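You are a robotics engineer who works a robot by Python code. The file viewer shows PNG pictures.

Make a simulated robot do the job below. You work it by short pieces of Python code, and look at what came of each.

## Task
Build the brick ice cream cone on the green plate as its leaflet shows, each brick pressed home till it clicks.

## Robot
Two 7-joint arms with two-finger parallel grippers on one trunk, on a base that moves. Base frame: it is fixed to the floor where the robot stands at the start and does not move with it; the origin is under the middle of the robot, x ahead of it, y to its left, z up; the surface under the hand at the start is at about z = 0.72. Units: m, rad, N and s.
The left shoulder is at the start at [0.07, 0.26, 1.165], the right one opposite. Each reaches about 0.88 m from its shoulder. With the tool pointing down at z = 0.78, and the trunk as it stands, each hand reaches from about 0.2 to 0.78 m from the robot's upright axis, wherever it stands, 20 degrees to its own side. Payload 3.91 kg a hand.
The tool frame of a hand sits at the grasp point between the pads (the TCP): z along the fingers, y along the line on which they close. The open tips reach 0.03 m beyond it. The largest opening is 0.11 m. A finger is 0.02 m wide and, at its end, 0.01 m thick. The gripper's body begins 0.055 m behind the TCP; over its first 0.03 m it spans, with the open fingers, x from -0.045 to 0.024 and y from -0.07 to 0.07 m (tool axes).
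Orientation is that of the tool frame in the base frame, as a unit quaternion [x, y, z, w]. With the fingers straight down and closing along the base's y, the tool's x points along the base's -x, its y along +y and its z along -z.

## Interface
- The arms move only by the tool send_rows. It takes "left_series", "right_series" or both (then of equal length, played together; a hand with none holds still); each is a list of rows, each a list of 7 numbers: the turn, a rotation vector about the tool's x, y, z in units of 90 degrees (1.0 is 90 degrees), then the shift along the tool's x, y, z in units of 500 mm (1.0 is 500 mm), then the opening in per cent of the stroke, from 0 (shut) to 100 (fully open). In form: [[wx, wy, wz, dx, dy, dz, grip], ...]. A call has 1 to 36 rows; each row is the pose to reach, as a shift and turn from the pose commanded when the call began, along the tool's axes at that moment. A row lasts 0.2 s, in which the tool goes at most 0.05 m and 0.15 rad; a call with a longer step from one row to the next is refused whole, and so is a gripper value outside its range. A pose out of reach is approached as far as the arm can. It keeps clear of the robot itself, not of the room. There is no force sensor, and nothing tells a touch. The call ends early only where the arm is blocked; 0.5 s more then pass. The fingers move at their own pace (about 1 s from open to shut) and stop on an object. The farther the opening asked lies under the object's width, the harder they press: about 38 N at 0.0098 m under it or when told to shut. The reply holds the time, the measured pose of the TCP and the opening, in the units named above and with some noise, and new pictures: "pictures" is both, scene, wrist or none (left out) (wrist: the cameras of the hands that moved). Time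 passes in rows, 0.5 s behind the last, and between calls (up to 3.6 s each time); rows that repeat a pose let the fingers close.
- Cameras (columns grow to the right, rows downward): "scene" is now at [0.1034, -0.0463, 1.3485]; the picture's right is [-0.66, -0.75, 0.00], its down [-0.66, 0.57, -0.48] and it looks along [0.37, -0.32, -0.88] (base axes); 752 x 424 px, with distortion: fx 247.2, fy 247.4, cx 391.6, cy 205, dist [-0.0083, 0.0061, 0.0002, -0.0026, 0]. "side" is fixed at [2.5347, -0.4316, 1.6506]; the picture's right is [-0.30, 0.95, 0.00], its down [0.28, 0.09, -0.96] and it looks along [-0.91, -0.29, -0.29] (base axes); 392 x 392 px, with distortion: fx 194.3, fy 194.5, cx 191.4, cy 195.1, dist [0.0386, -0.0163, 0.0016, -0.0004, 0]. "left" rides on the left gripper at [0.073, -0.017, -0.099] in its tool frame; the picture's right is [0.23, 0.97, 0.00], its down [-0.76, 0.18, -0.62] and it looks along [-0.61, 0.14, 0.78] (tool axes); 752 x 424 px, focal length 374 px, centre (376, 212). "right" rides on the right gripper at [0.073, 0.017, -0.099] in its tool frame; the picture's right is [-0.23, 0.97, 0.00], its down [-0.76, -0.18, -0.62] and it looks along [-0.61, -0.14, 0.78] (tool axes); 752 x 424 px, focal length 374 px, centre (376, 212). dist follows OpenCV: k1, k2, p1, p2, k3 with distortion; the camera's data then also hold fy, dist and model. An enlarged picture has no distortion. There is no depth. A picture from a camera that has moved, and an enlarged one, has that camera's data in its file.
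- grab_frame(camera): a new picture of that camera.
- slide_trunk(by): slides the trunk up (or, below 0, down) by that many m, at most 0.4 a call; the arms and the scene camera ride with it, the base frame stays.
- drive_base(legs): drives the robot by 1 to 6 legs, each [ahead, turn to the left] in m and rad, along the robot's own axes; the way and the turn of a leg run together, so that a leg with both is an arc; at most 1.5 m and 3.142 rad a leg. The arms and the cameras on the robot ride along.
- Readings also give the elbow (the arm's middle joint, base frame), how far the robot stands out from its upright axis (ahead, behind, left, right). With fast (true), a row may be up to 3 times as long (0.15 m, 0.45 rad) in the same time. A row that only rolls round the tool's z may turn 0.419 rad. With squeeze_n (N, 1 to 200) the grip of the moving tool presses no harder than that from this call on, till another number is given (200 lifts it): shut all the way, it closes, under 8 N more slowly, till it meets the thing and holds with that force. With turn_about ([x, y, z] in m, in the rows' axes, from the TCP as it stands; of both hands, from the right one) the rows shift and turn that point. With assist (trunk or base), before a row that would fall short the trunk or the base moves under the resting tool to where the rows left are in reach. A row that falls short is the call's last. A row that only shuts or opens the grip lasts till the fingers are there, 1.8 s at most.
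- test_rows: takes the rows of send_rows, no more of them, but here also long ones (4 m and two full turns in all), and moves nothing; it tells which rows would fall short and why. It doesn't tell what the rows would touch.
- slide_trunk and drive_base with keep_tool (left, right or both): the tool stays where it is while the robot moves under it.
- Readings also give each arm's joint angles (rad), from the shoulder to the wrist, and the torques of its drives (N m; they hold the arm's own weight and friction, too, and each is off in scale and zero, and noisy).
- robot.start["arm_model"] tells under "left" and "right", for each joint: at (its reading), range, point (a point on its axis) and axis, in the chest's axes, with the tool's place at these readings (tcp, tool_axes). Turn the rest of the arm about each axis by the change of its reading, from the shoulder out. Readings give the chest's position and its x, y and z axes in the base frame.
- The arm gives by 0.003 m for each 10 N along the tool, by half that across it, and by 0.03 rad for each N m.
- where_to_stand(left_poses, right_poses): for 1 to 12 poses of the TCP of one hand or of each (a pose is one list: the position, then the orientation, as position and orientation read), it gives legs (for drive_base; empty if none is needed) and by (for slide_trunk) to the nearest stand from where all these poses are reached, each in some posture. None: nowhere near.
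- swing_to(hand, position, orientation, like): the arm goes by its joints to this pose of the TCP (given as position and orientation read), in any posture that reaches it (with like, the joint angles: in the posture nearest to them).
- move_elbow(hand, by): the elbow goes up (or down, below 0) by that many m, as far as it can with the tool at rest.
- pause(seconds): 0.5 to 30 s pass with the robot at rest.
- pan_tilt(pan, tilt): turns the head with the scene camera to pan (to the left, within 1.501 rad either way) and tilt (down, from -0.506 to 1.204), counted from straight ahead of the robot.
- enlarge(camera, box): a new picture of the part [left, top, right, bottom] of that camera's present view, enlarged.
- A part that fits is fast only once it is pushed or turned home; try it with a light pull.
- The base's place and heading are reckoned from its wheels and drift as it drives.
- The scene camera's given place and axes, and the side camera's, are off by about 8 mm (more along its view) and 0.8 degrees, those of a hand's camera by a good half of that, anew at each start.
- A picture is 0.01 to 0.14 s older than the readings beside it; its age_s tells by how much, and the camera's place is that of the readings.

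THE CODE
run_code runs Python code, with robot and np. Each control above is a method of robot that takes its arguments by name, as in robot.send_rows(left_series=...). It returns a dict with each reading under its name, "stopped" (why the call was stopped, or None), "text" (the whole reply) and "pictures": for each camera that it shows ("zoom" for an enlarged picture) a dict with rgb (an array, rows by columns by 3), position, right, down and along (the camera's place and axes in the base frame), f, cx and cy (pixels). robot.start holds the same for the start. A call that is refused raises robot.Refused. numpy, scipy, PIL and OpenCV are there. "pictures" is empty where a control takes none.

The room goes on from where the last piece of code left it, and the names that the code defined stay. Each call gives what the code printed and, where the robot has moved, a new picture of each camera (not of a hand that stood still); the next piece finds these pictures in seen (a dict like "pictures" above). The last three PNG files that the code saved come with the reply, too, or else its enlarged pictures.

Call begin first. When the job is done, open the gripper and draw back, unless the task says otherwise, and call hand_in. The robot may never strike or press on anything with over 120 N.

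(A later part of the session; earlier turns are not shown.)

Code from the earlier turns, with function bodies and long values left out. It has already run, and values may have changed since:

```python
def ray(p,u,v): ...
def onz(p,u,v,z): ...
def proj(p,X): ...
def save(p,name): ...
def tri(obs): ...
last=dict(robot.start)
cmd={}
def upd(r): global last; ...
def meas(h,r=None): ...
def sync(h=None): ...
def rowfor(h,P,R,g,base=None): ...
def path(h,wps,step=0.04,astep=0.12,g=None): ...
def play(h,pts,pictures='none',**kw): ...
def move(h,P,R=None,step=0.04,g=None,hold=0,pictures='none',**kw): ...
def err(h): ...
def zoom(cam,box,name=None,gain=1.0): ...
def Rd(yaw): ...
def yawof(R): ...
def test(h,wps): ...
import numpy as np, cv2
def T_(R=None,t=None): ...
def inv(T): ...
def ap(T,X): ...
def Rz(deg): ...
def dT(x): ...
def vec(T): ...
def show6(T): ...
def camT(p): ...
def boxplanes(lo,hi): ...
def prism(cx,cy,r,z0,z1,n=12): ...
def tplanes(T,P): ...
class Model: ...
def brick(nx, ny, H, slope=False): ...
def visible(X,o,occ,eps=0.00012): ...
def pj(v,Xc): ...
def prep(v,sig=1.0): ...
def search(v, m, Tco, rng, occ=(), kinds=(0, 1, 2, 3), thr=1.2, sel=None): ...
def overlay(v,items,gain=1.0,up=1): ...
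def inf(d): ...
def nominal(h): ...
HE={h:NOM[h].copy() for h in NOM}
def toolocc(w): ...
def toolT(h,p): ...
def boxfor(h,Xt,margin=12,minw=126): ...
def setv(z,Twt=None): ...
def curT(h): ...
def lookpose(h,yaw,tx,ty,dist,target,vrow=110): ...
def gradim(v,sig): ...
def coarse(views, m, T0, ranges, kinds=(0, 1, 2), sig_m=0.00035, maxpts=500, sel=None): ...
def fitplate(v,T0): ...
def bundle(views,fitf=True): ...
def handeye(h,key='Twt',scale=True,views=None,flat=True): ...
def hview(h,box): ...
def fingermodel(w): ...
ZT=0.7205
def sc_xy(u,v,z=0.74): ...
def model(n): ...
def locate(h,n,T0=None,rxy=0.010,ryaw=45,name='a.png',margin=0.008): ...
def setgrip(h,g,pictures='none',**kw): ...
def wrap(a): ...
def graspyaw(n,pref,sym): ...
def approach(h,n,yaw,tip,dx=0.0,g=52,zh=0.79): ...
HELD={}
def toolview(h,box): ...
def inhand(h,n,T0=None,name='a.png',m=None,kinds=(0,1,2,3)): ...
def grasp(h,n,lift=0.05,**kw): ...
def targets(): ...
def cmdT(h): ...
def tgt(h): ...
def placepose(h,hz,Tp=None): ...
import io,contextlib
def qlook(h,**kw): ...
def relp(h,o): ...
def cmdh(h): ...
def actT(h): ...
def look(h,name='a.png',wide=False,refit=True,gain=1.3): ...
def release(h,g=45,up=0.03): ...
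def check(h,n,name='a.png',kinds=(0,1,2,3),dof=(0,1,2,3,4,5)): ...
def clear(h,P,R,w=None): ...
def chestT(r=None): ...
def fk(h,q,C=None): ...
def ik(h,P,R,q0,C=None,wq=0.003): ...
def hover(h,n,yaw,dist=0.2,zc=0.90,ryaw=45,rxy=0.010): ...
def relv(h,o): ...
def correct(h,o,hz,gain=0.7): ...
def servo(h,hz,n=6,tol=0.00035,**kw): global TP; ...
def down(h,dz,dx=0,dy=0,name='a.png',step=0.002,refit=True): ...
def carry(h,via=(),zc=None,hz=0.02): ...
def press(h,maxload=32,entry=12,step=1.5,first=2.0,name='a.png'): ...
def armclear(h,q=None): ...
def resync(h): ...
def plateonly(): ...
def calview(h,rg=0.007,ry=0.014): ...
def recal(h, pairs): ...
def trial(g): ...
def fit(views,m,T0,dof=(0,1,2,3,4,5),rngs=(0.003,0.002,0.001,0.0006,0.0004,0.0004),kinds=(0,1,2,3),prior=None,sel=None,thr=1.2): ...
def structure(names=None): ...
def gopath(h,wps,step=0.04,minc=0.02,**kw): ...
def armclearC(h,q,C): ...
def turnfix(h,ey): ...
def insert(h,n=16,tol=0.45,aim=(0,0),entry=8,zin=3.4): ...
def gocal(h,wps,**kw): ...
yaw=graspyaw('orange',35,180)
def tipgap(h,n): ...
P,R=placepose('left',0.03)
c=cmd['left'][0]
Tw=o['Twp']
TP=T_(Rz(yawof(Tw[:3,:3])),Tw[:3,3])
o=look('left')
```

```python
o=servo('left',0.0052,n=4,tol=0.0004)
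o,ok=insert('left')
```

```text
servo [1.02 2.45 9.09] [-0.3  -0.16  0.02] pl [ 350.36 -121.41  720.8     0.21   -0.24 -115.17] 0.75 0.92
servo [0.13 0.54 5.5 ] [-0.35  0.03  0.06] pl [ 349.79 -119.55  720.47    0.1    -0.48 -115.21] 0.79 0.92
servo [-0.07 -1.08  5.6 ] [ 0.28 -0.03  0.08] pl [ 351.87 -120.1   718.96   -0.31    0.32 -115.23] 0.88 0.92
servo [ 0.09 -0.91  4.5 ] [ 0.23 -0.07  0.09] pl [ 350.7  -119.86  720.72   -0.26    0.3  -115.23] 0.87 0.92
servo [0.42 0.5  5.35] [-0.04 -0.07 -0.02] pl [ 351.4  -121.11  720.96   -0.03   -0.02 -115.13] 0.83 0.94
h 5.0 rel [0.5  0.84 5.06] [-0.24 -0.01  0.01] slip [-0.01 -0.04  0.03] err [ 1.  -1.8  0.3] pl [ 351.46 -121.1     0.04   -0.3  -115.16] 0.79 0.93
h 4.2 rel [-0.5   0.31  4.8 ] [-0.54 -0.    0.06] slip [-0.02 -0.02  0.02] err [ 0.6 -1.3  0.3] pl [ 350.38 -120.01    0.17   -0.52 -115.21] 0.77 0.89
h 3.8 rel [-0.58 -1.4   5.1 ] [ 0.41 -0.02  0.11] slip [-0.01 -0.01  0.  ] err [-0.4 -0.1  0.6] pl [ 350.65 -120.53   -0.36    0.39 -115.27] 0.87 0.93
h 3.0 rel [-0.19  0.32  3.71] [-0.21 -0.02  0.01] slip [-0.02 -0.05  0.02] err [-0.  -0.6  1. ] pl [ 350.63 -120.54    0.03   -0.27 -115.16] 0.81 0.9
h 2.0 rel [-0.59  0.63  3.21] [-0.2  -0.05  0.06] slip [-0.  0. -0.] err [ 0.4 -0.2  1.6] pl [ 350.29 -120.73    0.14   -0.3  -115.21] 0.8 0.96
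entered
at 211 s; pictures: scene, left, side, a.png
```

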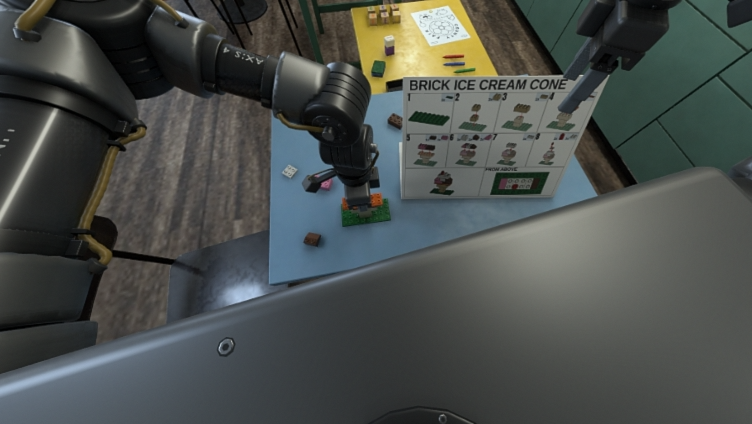

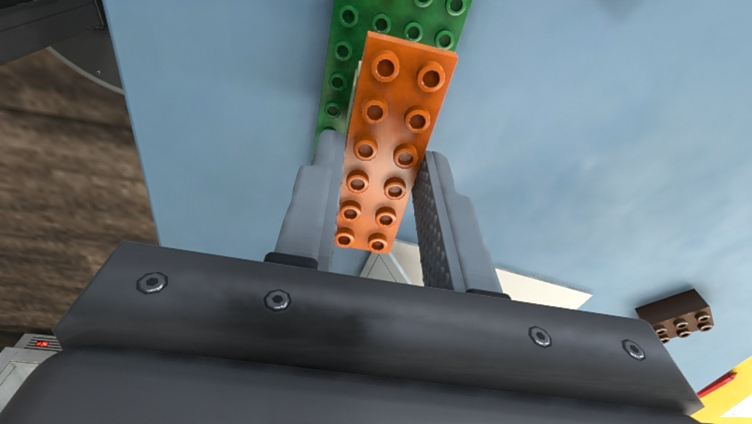

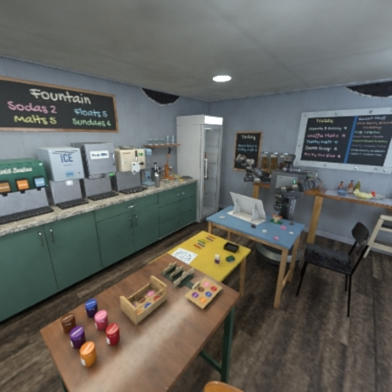

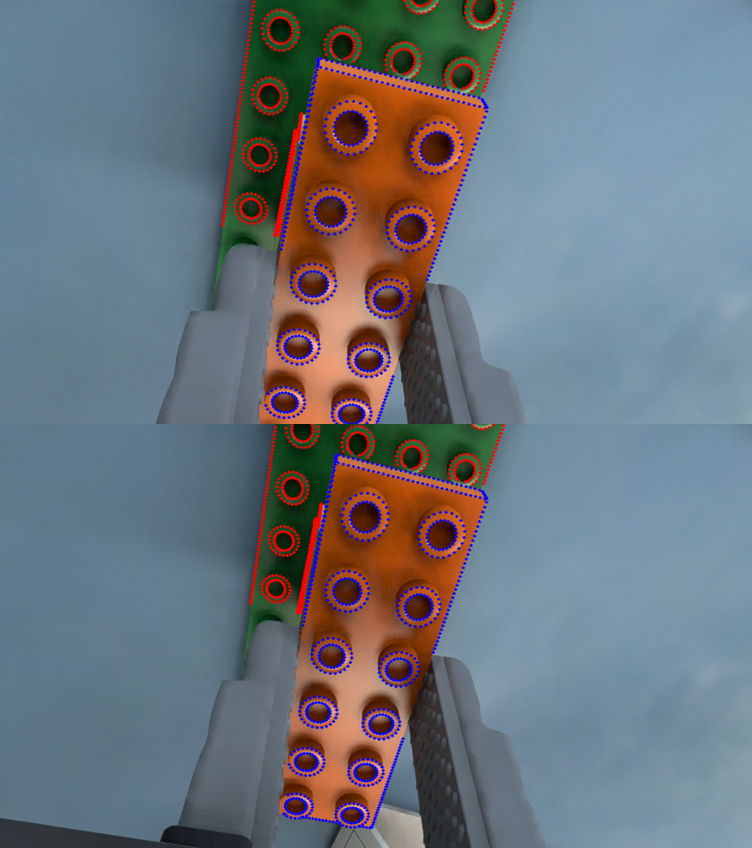

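```python
for i in range(4): o=down('left',1.5)
```

```text
h 0.5 rel [-0.51 -0.05  3.51] [ 0.56 -0.03  0.11] slip [-0.01 -0.04  0.01] err [ 0.4 -0.5  3.1] pl [ 350.39 -121.07   -0.43    0.51 -115.26] 0.8 0.94
h -1.0 rel [-0.48  0.69  3.06] [-0.09 -0.06  0.06] slip [-0.02 -0.04  0.01] err [ 0.4 -0.5  4.6] pl [ 350.42 -121.01   -0.     -0.1  -115.21] 0.79 0.93
h -2.5 rel [-0.42  0.69  3.05] [-0.04 -0.01  0.06] slip [-0.02 -0.04  0.01] err [ 0.4 -0.5  6. ] pl [ 350.36 -120.99   -0.08   -0.09 -115.22] 0.78 0.94
h -4.0 rel [-0.46  0.65  3.2 ] [ 0.04 -0.03 -0.01] slip [-0.02 -0.04  0.02] err [ 0.3 -0.5  7.5] pl [ 350.21 -120.98   -0.11    0.   -115.14] 0.78 0.93
at 214 s; pictures: scene, side, a.png
```

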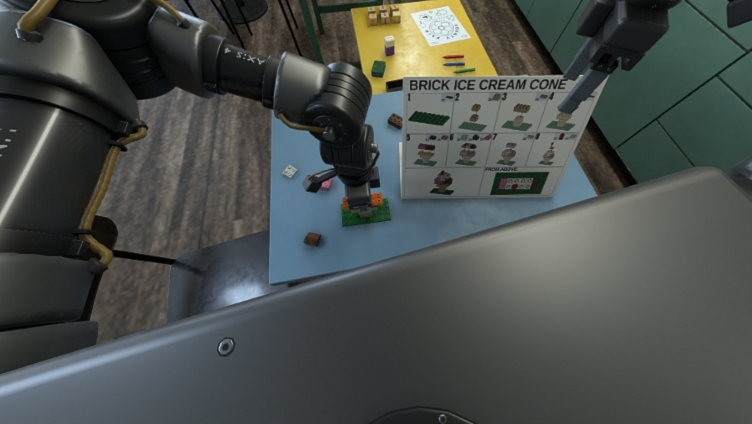

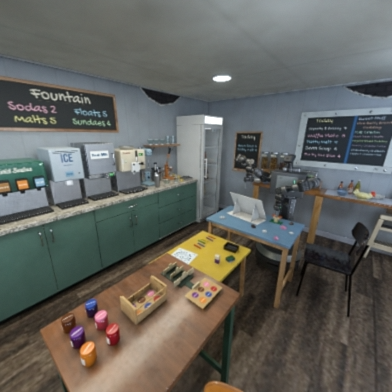

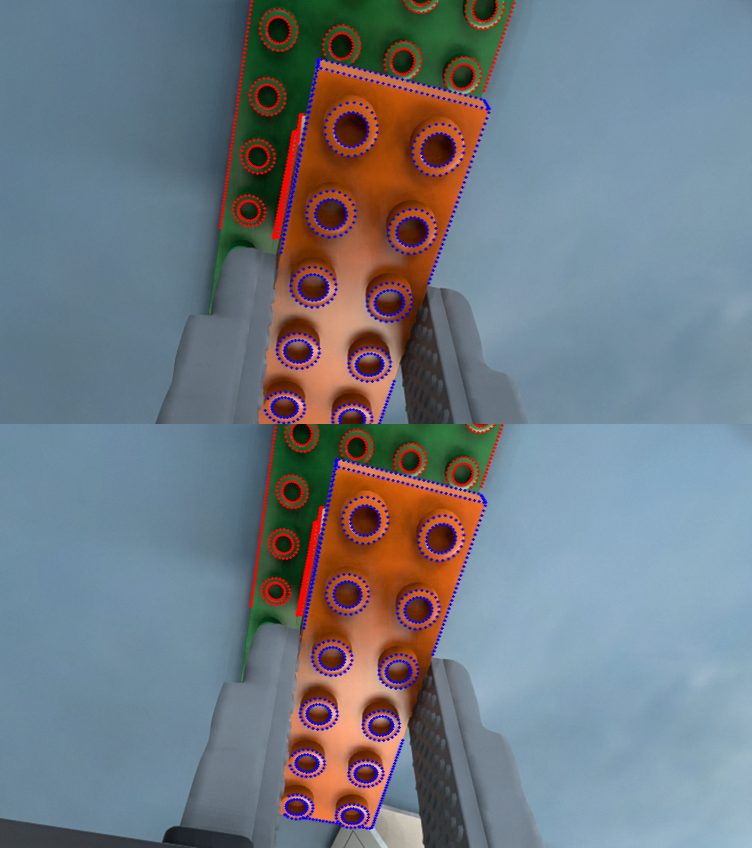

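```python
SCE={'T':None}
def sceneview(X):
    p=robot.grab_frame(camera='scene')['pictures']['scene']
    Xw=ap(SCE['T'],X) if SCE['T'] is not None else X
    uv=proj(p,Xw);c=(uv.min(0)+uv.max(0))/2;w=max(126,(np.ptp(uv[:,1])+8)*752/424,np.ptp(uv[:,0])+8);hh=w*424/752
    z=zoom('scene',[c[0]-w/2,c[1]-hh/2,c[0]+w/2,c[1]+hh/2]); z['Tcw']=inv(camT(z)); z['occ']=[]; return z
def handocc(w):
    return toolocc(w)+[boxplanes([-0.05,-0.075,-0.125],[0.03,0.075,-0.05]),prism(0,0,0.055,-0.35,-0.11)]
def look2(h,o,name='b.png',zfix=None,gain=1.4):
    ms=structure(); v=sceneview(ap(TP,ms.X)); held=HELD.get(h)
    T0=(SCE['T'] if SCE['T'] is not None else np.eye(4))@TP
    Tpt=inv(o['Ttp']); mb=model(held[0]); Tpb=Tpt@held[1]
    def occs(T,brick=True):
        oc=[tplanes(v['Tcw']@T@Tpt,P+[0,0,0,0.002]) for P in handocc(last[h+'_width'])]
        return oc+([tplanes(v['Tcw']@T@Tpb,P+[0,0,0,0.001]) for P in mb.occ] if brick else [])
    v['occ']=occs(T0)
    rg=0.004 if SCE['T'] is not None else 0.03
    T,s=coarse([v],ms,T0,{0:(rg,0.001),1:(rg,0.001),5:(0.02,0.02)},sig_m=0.0005)
    v['occ']=occs(T)
    T,I=fit([v],ms,T,rngs=(0.0012,0.001,0.0008,0.0005,0.0005),prior=[.01,.01,.01,.01,.01,.05],kinds=(0,1,2,3))
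    SCE['T']=T@inv(TP); v['occ']=occs(T)
    vb=dict(v,occ=occs(T,False)+[tplanes(v['Tcw']@T,P) for P in ms.occ])
    Tb0=T@tgt(h)@T_(Rz(yawof(o['rel'][:3,:3])),[o['rel'][0,3],o['rel'][1,3],o['rel'][2,3] if zfix is None else zfix])
    Tb,Ib=fit([vb],mb,Tb0,dof=(0,1,5),rngs=(0.0012,0.001,0.0008,0.0005,0.0005),prior=[.01,.01,.01,.01,.01,.05])
    rel=inv(T@tgt(h))@Tb; e=T_(tgt(h)[:3,:3]); out=show6(e@rel@inv(e))
    print('  scene rel',out[[0,1,2,5]],I['frac'],Ib['frac'],Ib['n'],'cam',show6(inv(TP)@T))
    if name: save(overlay(v,[(ms,T,(255,0,0)),(mb,Tb,(0,0,255),vb['occ'])],gain=gain,up=1.5),name)
    return out
o=down('left',-6.5)
for i in range(2): s2=look2('left',o,zfix=0.004)
```

```text
h 2.5 rel [-0.34  0.9   3.28] [-0.2  -0.07  0.  ] slip [-0.01 -0.01  0.04] err [ 2.4 -1.2  1.4] pl [ 352.38 -121.55    0.05   -0.21 -115.16] 0.81 0.95
  scene rel [-0.34  0.9   4.    0.  ] 0.91 0 0 cam [14.73  3.04 -0.42 -0.07 -0.2  -1.02]
  scene rel [-0.34  0.9   4.    0.  ] 0.89 0 0 cam [14.97  2.6   0.79 -0.16 -0.35 -1.01]
at 215 s; pictures: scene, side, a.png, b.png
```

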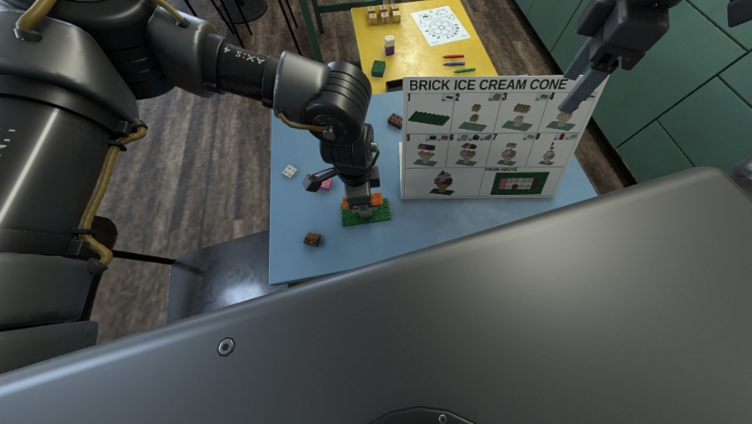

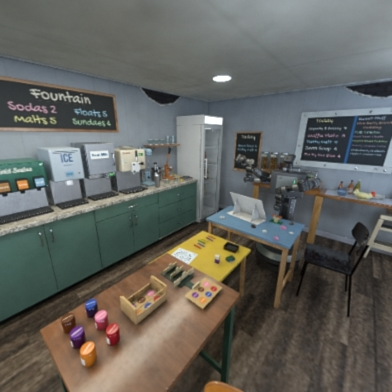

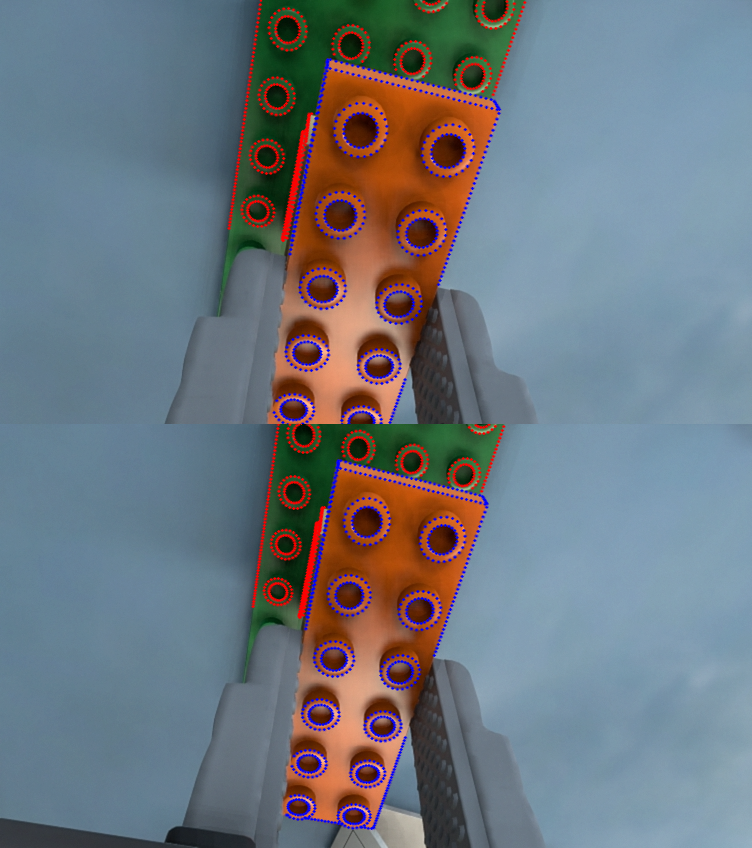

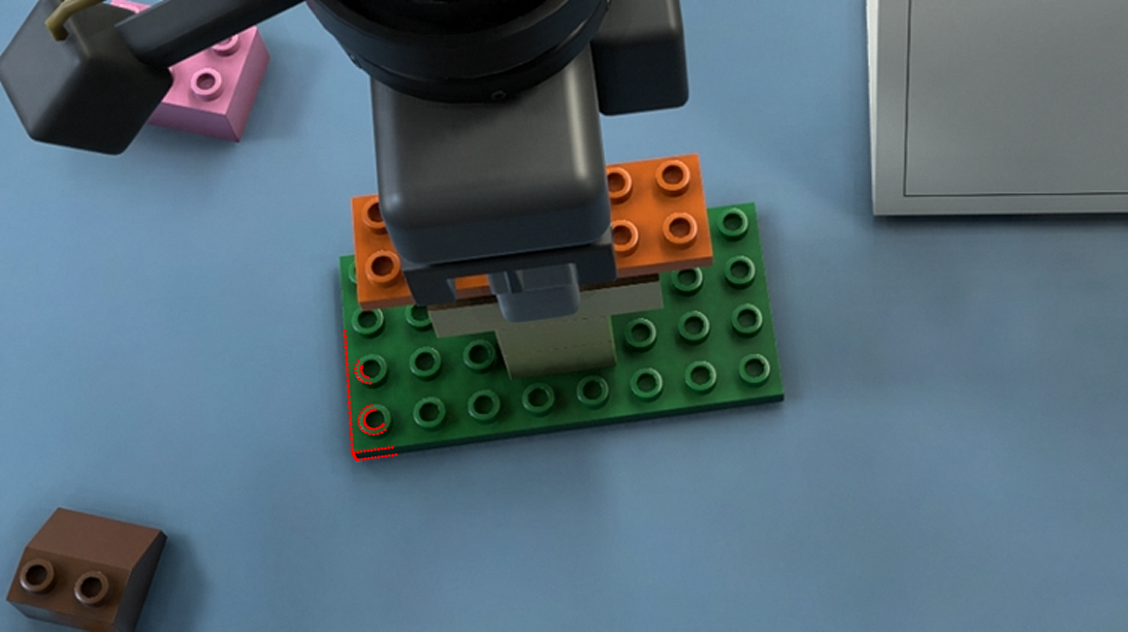

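```python
def handocc(w):
    return toolocc(w)[1:]+[boxplanes([-0.022,-0.062,-0.11],[0.022,0.062,-0.05]),prism(0,0,0.032,-0.16,-0.11)]
for i in range(3): s2=look2('left',o,zfix=0.004)
```

```text
scene rel [-0.9   0.71  4.   -0.17] 0.68 0.91 321 cam [14.01  4.7  -3.87  0.28  0.03 -0.72]
  scene rel [-0.99  0.76  4.   -0.17] 0.68 0.93 325 cam [14.02  4.77 -4.    0.32  0.1  -0.7 ]
  scene rel [-1.    0.77  4.   -0.17] 0.68 0.93 327 cam [14.02  4.78 -4.04  0.32  0.11 -0.69]
at 215 s; pictures: b.png
```

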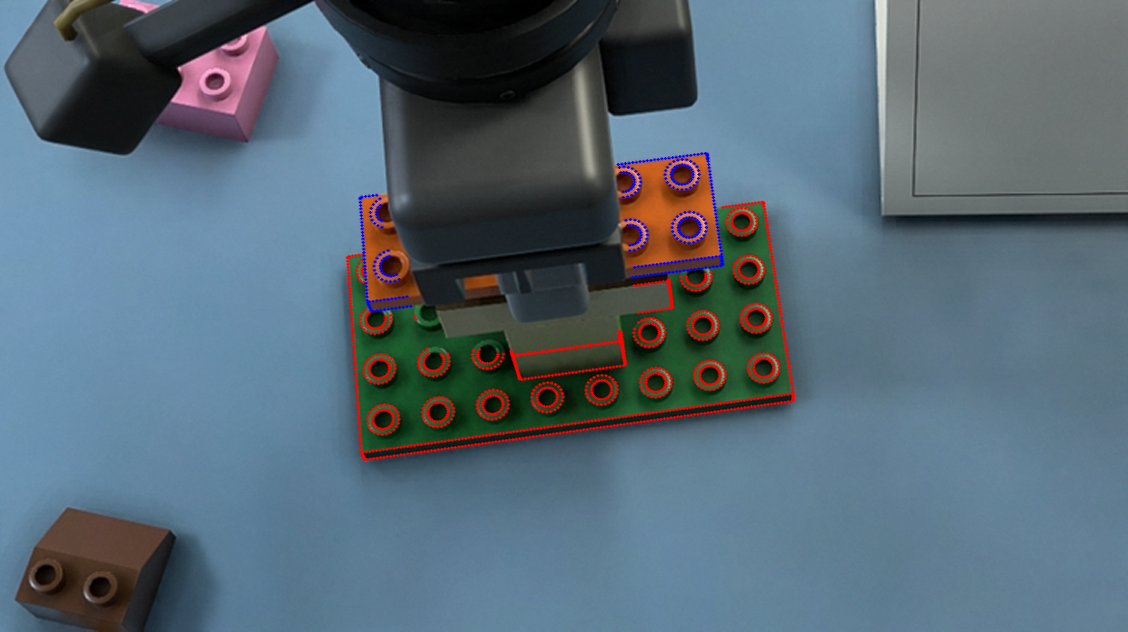

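```python
import inspect
TILT=[0.0006]
def look(h,name='a.png',wide=False,refit=True,gain=1.3):
    ms=structure(); A=actT(h); T0=inv(A)@TP; held=HELD.get(h)
    X=ap(T0,ms.X); X=X[visible(X,HE[h][:3,3],toolocc(last[h+'_width']))]
    V=[toolview(h,boxfor(h,X,margin=6))]
    if held:
        mb=model(held[0]); Xn=ap(held[1],mb.X)
        vz=toolview(h,boxfor(h,np.vstack([Xn,ap(T0@tgt(h)@T_(None,[0,0,-0.008]),mb.X)]),margin=12)); V.append(vz)
        Tb=held[1]
        if refit:
            Tb,Ib=fit([vz],mb,Tb,rngs=(0.0008,0.0006,0.0004,0.0004),prior=[.001,.0005,.002,.01,.02,.01])
            if Ib['frac']<0.8 or refit=='wide':
                T2,s=coarse([vz],mb,held[1],{0:(0.002,0.0005),2:(0.005,0.0005),4:(np.radians(4),np.radians(2))},maxpts=300)
                T2,I2=fit([vz],mb,T2,rngs=(0.0008,0.0006,0.0004,0.0004),prior=[.001,.0005,.002,.01,.02,.01])
                if I2['frac']>Ib['frac']+0.02: Tb,Ib=T2,I2
            HELD[h]=(held[0],Tb)
        oc=[tplanes(inv(HE[h])@Tb,P+[0,0,0,0.0008]) for P in mb.occ]
        Vs=[dict(v,occ=v['occ']+oc) for v in V]
    else: Vs=V
    best=None
    for rg in ([] if wide else [{0:(0.0024,0.0006),1:(0.0024,0.0006),2:(0.003,0.001)}])+[{0:(0.006,0.0007),1:(0.006,0.0007),2:(0.006,0.0015),5:(0.03,0.015)}]:
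        T,s=coarse(Vs[:1],ms,T0,rg)
        T,I=fit(Vs,ms,T,rngs=(0.0008,0.0006,0.0004,0.0004),kinds=(0,1,2),prior=[.01,.01,.01,TILT[0],TILT[0],.05])
        if best is None or I['frac']>best[1]['frac']: best=(T,I)
        if I['frac']>0.65: break
    T,I=best
    out=dict(Ttp=T,Twp=A@T,V=V,frac=I['frac'],bfrac=Ib['frac'] if held and refit else None)
    print('plate',show6(out['Twp']),I['n'],I['frac'],I['rms'])
    if held:
        out['rel']=rel=inv(T@tgt(h))@Tb
        print(' brick-target (plate axes mm,deg)',relp(h,out),'| in hand',(Tb[:3,3]*1000).round(2),out['bfrac'])
    if name:
        ims=[overlay(v,[(ms,T,(255,0,0),vs['occ'])]+([(mb,Tb,(0,0,255))] if held else []),gain=gain) for v,vs in zip(V,Vs)]
        save(np.vstack(ims),name)
    return out
o=down('left',-1.2); s2=look2('left',o,zfix=0.004)
o=down('left',0,dx=0.7,dy=-0.5); s2=look2('left',o,zfix=0.004)
```

```text
h 3.7 rel [-0.3  -0.13  4.66] [-0.14 -0.13 -0.02] slip [-0.04 -0.04  0.04] err [ 0.9 -0.6  0.2] pl [ 350.77 -120.63    0.     -0.01 -115.14] 0.82 0.9
  scene rel [-1.02  0.56  4.   -0.19] 0.68 0.92 318 cam [14.01  4.78 -4.14  0.35  0.16 -0.69]
h 3.7 rel [ 0.7  -1.1   4.85] [-0.04 -0.1  -0.08] slip [-0.   -0.01  0.01] err [-0.1 -0.9  0.8] pl [ 351.34 -120.52   -0.      0.   -115.08] 0.81 0.93
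  scene rel [ 0.11 -0.38  4.   -0.2 ] 0.73 0.89 319 cam [14.07  4.84 -4.27  0.26  0.1  -0.71]
at 217 s; pictures: scene, side, a.png, b.png
```

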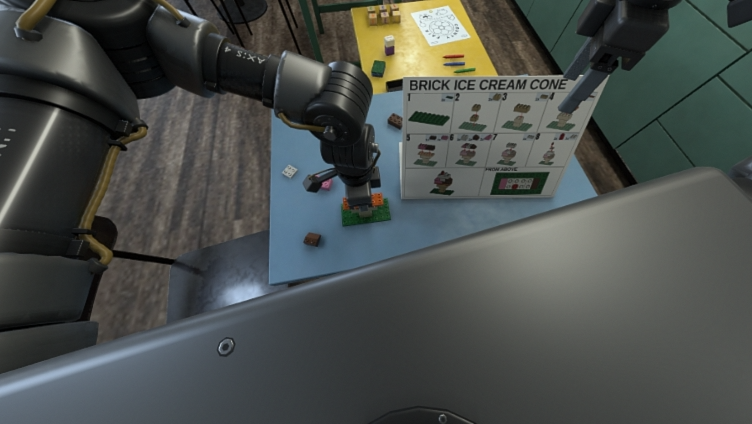

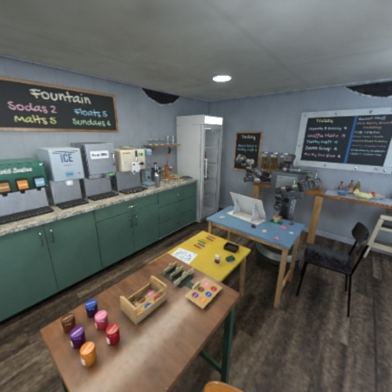

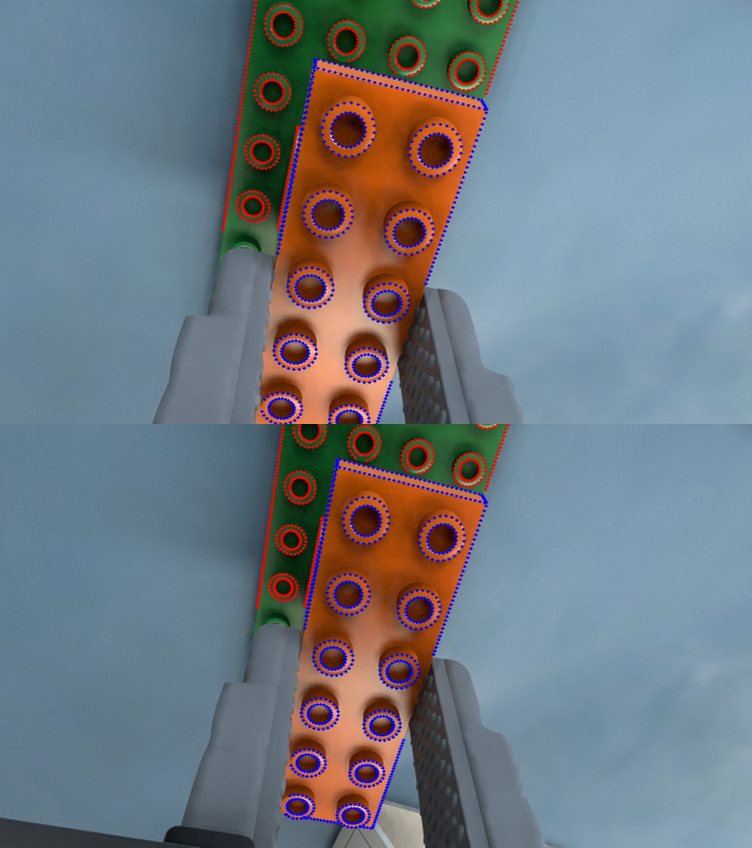

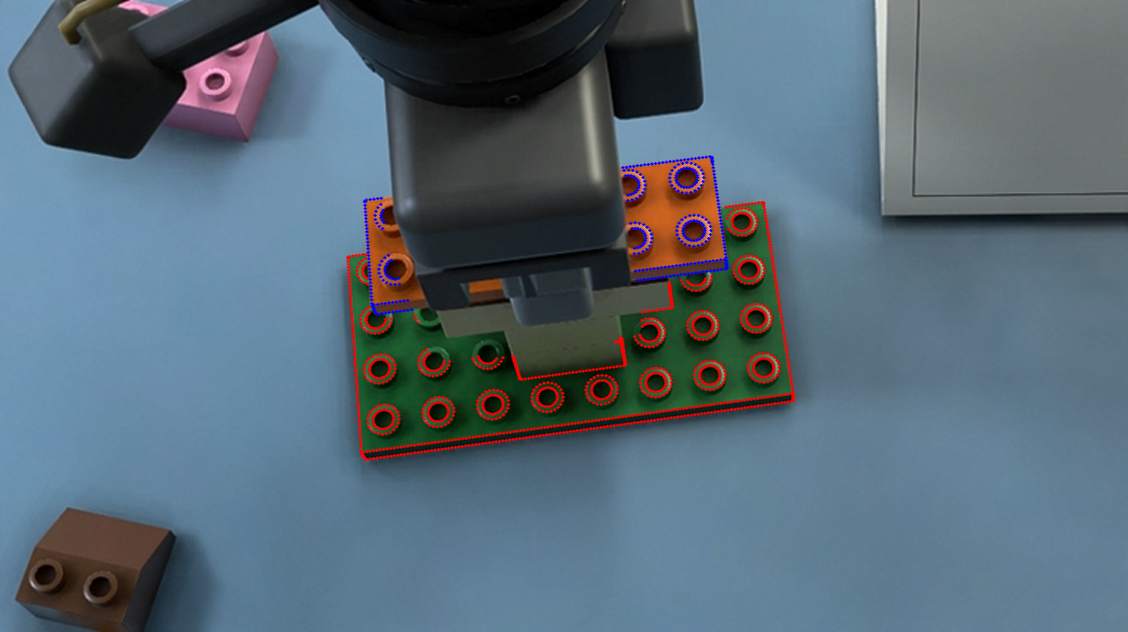

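```python
o=down('left',0.7,dy=0.25); s2=look2('left',o,zfix=0.004)
o=down('left',1.0); s2=look2('left',o,zfix=0.004)
o=down('left',1.0); s2=look2('left',o,zfix=0.004)
```

```text
h 3.0 rel [ 0.12 -0.65  3.5 ] [-0.09 -0.13 -0.07] slip [-0.03 -0.06  0.03] err [ 1.3 -0.9  0.1] pl [ 350.91 -120.99   -0.01    0.   -115.1 ] 0.83 0.91
  scene rel [-0.48 -0.52  4.   -0.18] 0.72 0.94 319 cam [14.06  4.78 -4.18  0.23  0.11 -0.7 ]
h 2.0 rel [0.57 0.14 2.74] [-0.18 -0.1   0.14] slip [-0.01 -0.    0.01] err [0.6 0.  0.3] pl [ 350.38 -120.23    0.     -0.01 -115.29] 0.78 0.9
  scene rel [-0.01 -0.19  4.   -0.13] 0.68 0.94 324 cam [14.02  4.46 -4.18  0.32  0.11 -0.75]
h 1.0 rel [0.57 0.09 2.7 ] [-0.19 -0.12  0.1 ] slip [-0.03 -0.03  0.03] err [0.6 0.  1.3] pl [ 350.42 -120.26    0.     -0.01 -115.25] 0.79 0.89
  scene rel [-0.02 -0.19  4.   -0.14] 0.7 0.94 324 cam [14.05  4.38 -4.15  0.32  0.12 -0.74]
at 219 s; pictures: scene, side, a.png, b.png
```

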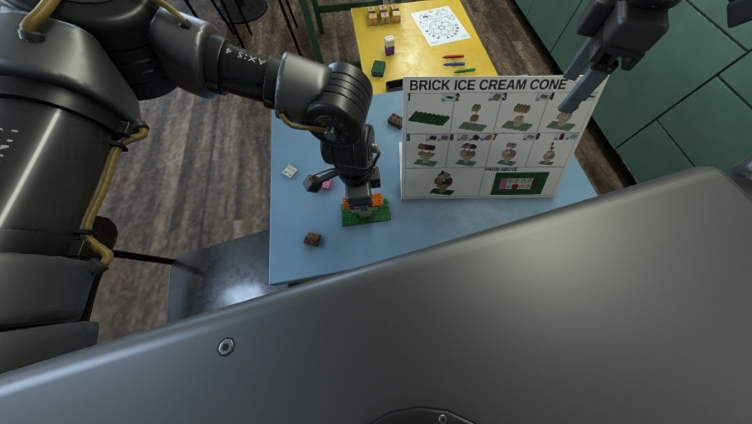

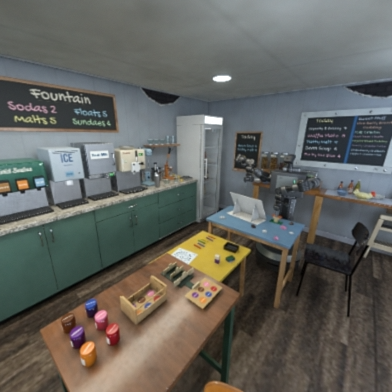

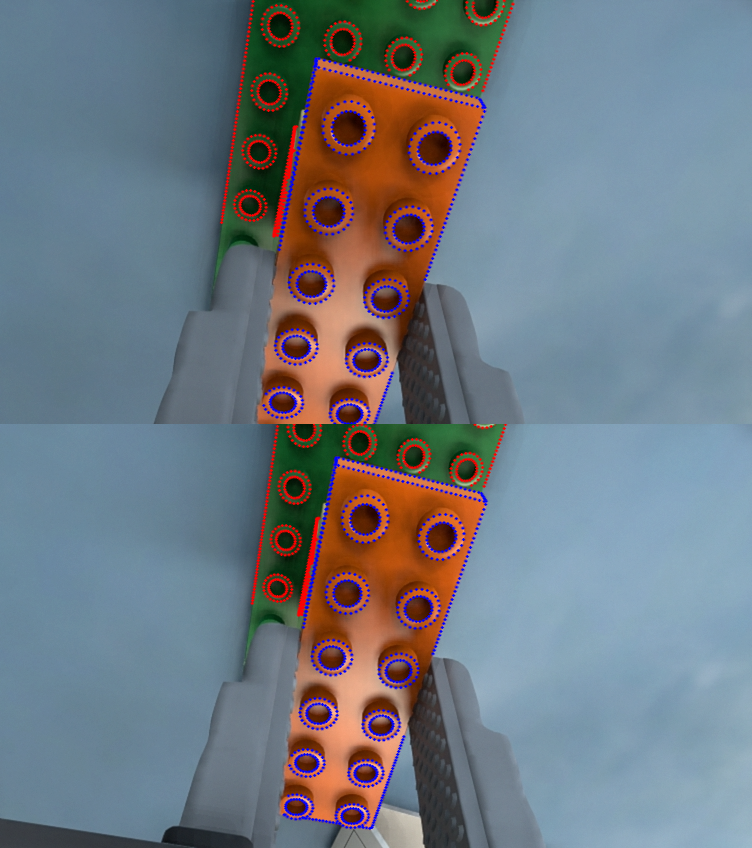

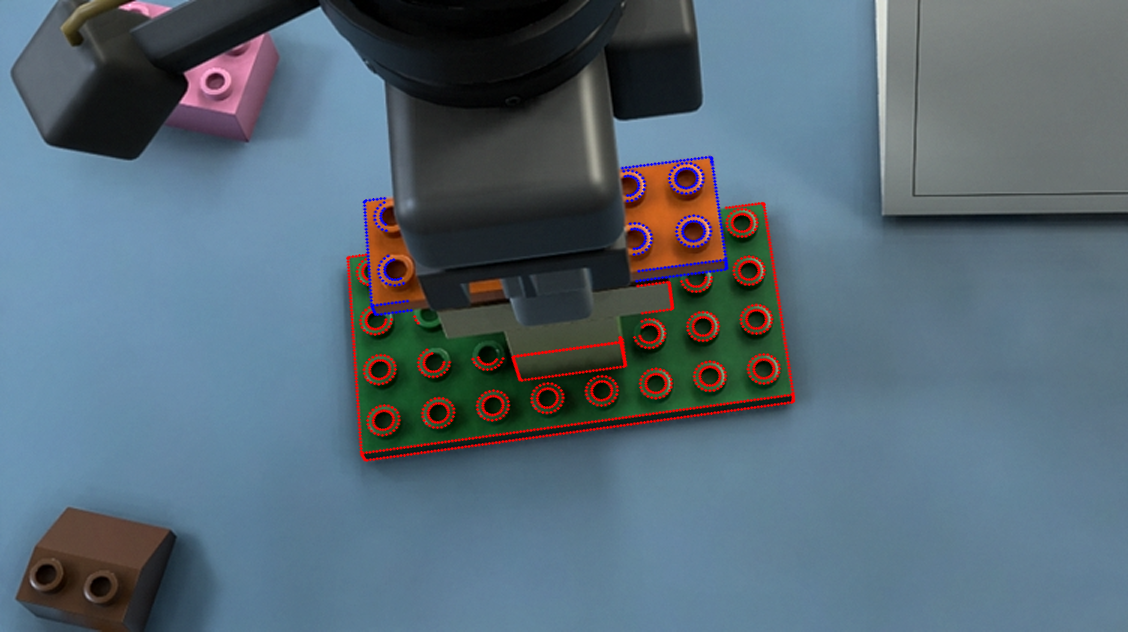

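```python
o=press('left',maxload=42,first=1.5)
s2=look2('left',o,zfix=0.0)
```

```text
h -0.5 rel [0.54 0.07 2.66] [-0.19 -0.11  0.06] slip [-0.03 -0.04  0.02] err [0.5 0.  2.7] pl [ 350.93 -120.27    0.     -0.01 -115.22] 0.81 0.89
h -2.0 rel [0.54 0.13 2.45] [-0.2  -0.12  0.07] slip [-0.03 -0.04  0.03] err [ 0.5 -0.1  4. ] pl [ 350.87 -120.34    0.     -0.01 -115.23] 0.77 0.9
h -3.5 rel [0.54 0.16 2.3 ] [-0.18 -0.11  0.08] slip [-0.02 -0.03  0.01] err [ 0.5 -0.1  5.3] pl [ 350.85 -120.32    0.     -0.01 -115.24] 0.78 0.89
h -5.0 rel [0.58 0.24 2.2 ] [-0.15 -0.12 -0.  ] slip [-0.02 -0.03  0.03] err [0.9 0.1 6.2] pl [ 351.21 -120.06    0.     -0.01 -115.16] 0.75 0.9
h -6.5 rel [0.61 0.33 1.81] [-0.13 -0.15  0.02] slip [-0.04 -0.06  0.06] err [0.8 0.  7.4] pl [ 351.04 -120.11   -0.     -0.   -115.18] 0.76 0.91
h -8.0 rel [ 0.53  0.2  -0.73] [-0.15 -0.13  0.1 ] slip [-0.03 -0.03  0.03] err [ 0.  -0.3  7.8] pl [ 350.32 -120.52    0.     -0.   -115.26] 0.78 0.88
h -9.5 rel [ 0.58  0.25 -0.79] [-0.14 -0.12  0.03] slip [-0.03 -0.02  0.03] err [-0.2 -0.2  9.3] pl [ 350.1  -120.36   -0.     -0.   -115.18] 0.76 0.89
h -11.0 rel [ 0.59  0.25 -0.81] [-0.14 -0.12  0.02] slip [-0.03 -0.03  0.03] err [-0.2 -0.2 10.8] pl [ 350.1  -120.36    0.     -0.   -115.17] 0.76 0.89
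h -12.5 rel [ 0.6   0.27 -0.91] [-0.18 -0.13  0.05] slip [-0.04 -0.03  0.04] err [-0.2 -0.3 12.2] pl [ 350.08 -120.44    0.     -0.   -115.21] 0.77 0.88
h -14.0 rel [ 0.6   0.38 -0.97] [-0.3  -0.11  0.05] slip [-0.02  0.1   0.02] err [-0.3 -0.3 13.6] pl [ 349.88 -120.37   -0.     -0.   -115.23] 0.75 0.89
load 44 z -0.97
  scene rel [-0.04 -0.04  0.   -0.11] 0.72 0.93 327 cam [14.07  4.31 -4.18  0.33  0.16 -0.73]
at 226 s; pictures: scene, left, side, a.png, b.png
```

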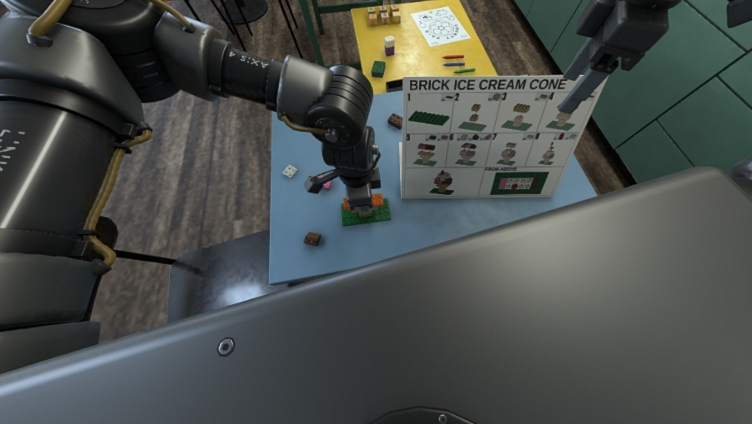

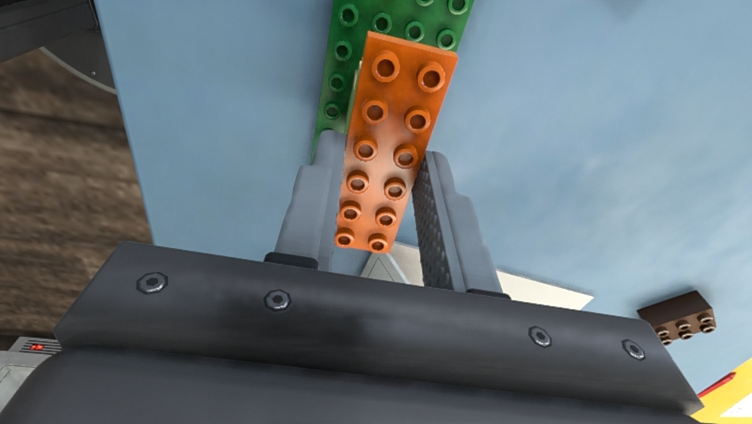

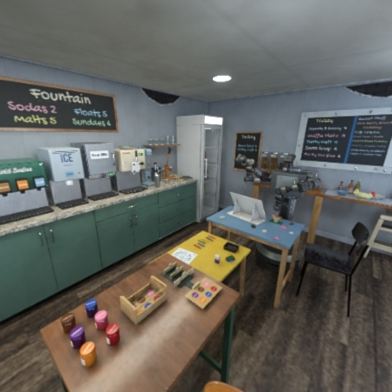

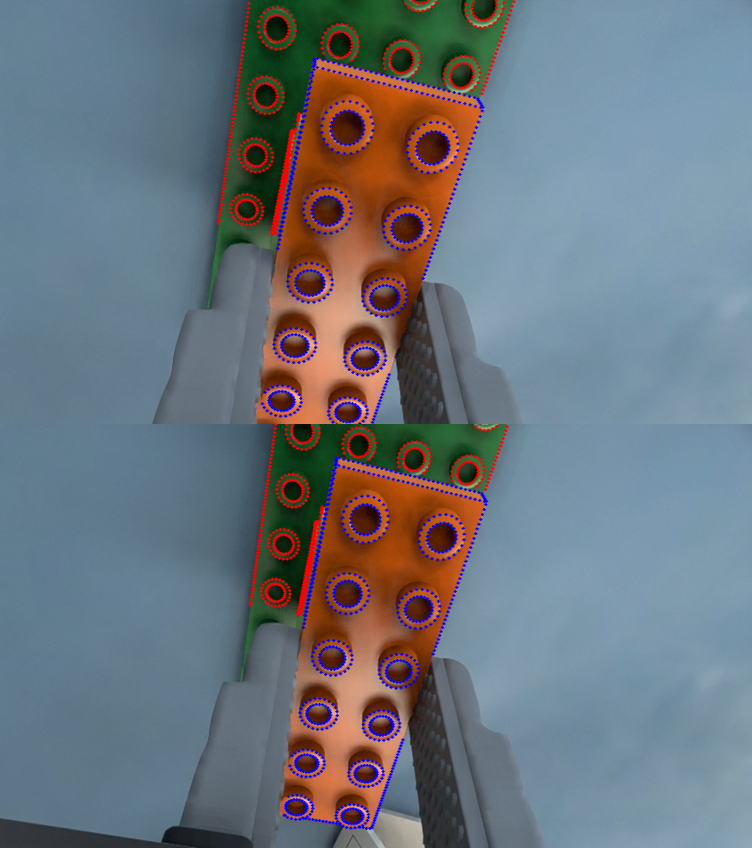

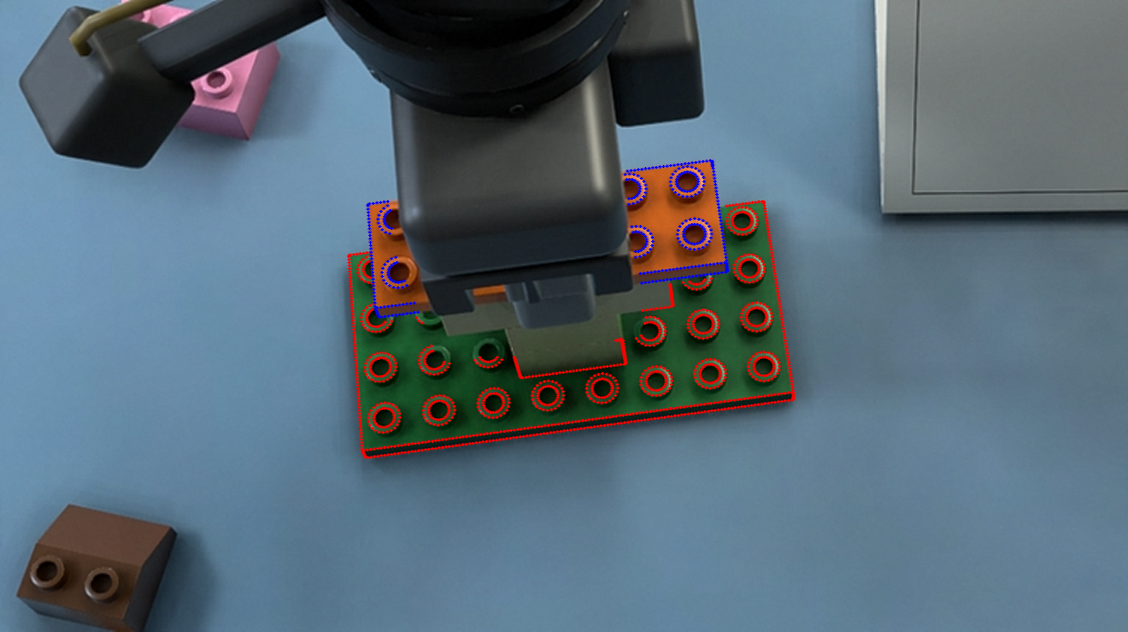

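```python
release('left',g=70,up=0.02)
o,vz,Tp=check('left','orange',name='b.png'); Tw=actT('left')@Tp; TP=T_(Rz(yawof(Tw[:3,:3])),Tw[:3,3])
def sidepose(h,yaw,ty,dist,zt,vrow=200):
    return lookpose(h,yaw,0,ty,dist,TP[:3,3]+[0,0,zt],vrow)
for yaw,ty in[(65,-45),(35,-45),(20,-45)]:
    P,R=sidepose('left',yaw,ty,0.27,0.045)
    print(P,P+R@HE['left'][:3,3],P+R@[0,0,0.03],P+R@[0,0,-0.19],clear('left',P,R),test('left',[(P+[0,0,0.06],R),(P,R)]))
```

```text
orange free fit [ 0.52 -0.04 -0.4   0.55  0.16 -0.06] 0.9 | z only 0.1 0.53 | plate [ 350.52 -120.1   721.21   -0.12   -0.01 -115.18] 0.61
[0.3921 0.0091 0.7886] [0.4284 0.1349 0.8087] [ 0.3832 -0.0102  0.7674] [0.4489 0.1308 0.9229] 0.20965108606605726 every row is in reach
[ 0.4511 -0.0291  0.7886] [0.5455 0.0618 0.8087] [ 0.4338 -0.0412  0.7674] [0.5612 0.048  0.9229] 0.1820612662414513 every row is in reach
[ 0.4713 -0.0582  0.7886] [0.5859 0.0051 0.8087] [ 0.4513 -0.0655  0.7674] [ 0.5975 -0.0123  0.9229] 0.1617686193604423 every row is in reach
at 229 s; pictures: scene, left, side, b.png
```

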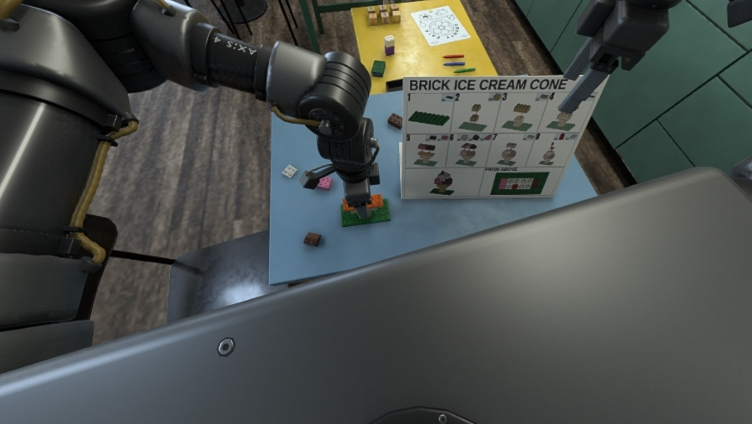

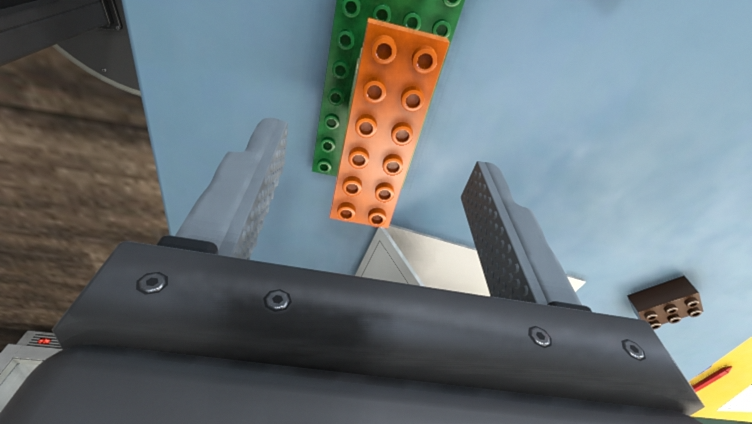

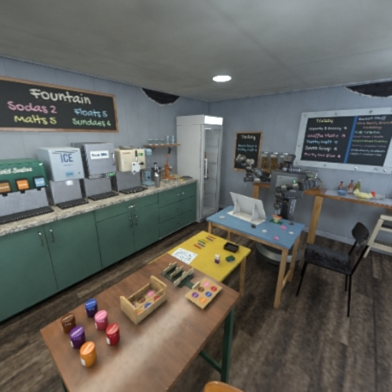

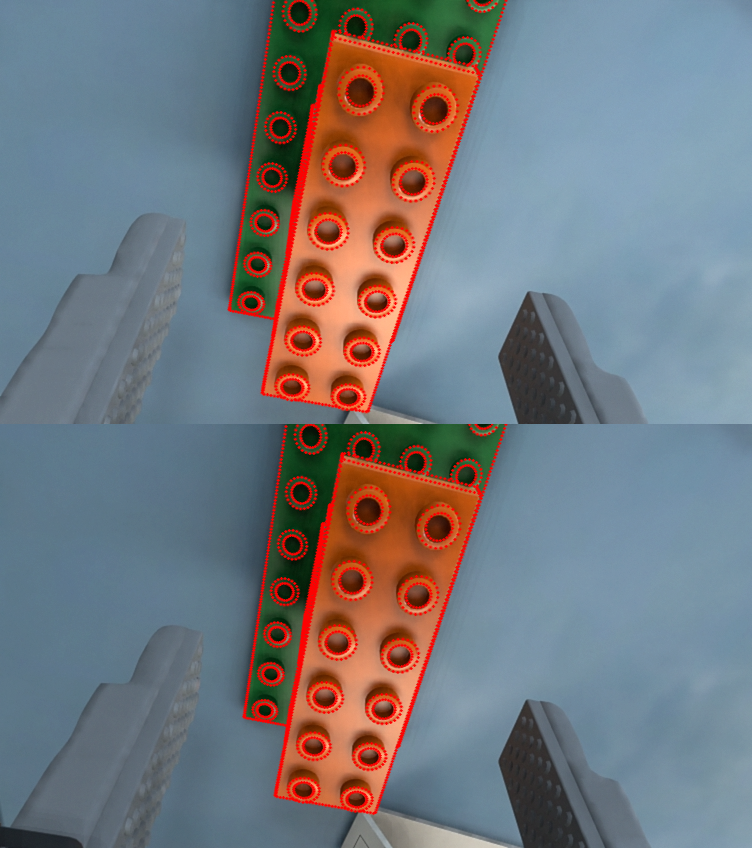

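```python
P,R=sidepose('left',15,-42,0.27,0.045); print(P,P+R@[0.01,0,0.03])
c=cmd['left'][0]
r=gopath('left',[(c+[0,0,0.04],None),([0.44,-0.07,0.88],Rd(40)),(P+[0,0,0.05],R),(P,R)],step=0.03,g=None) if False else gopath('left',[(c+[0,0,0.04],None),([0.44,-0.07,0.88],Rd(40)),(P+[0,0,0.05],R),(P,R)],step=0.03)
def sideview(h,name='a.png',gain=1.6):
    ms=structure(); T0=inv(cmdT(h))@TP
    v=toolview(h,boxfor(h,ap(T0,ms.X),margin=5))
    save(cv2.resize(np.clip(v['rgb']*float(gain),0,255).astype(np.uint8),None,fx=1.5,fy=1.5,interpolation=cv2.INTER_CUBIC),name); return v
v=sideview('left')
```

```text
[ 0.4749 -0.0693  0.7956] [ 0.4627 -0.0726  0.7666]
clear 0.092 arm 0.216 [1.539, 0.195, -2.103, 1.29, -0.922, 0.84, 0.182] [0.5168, 0.1606, 1.1309] [0.  0.6 1.1]
at 233 s; pictures: scene, left, side, a.png
```

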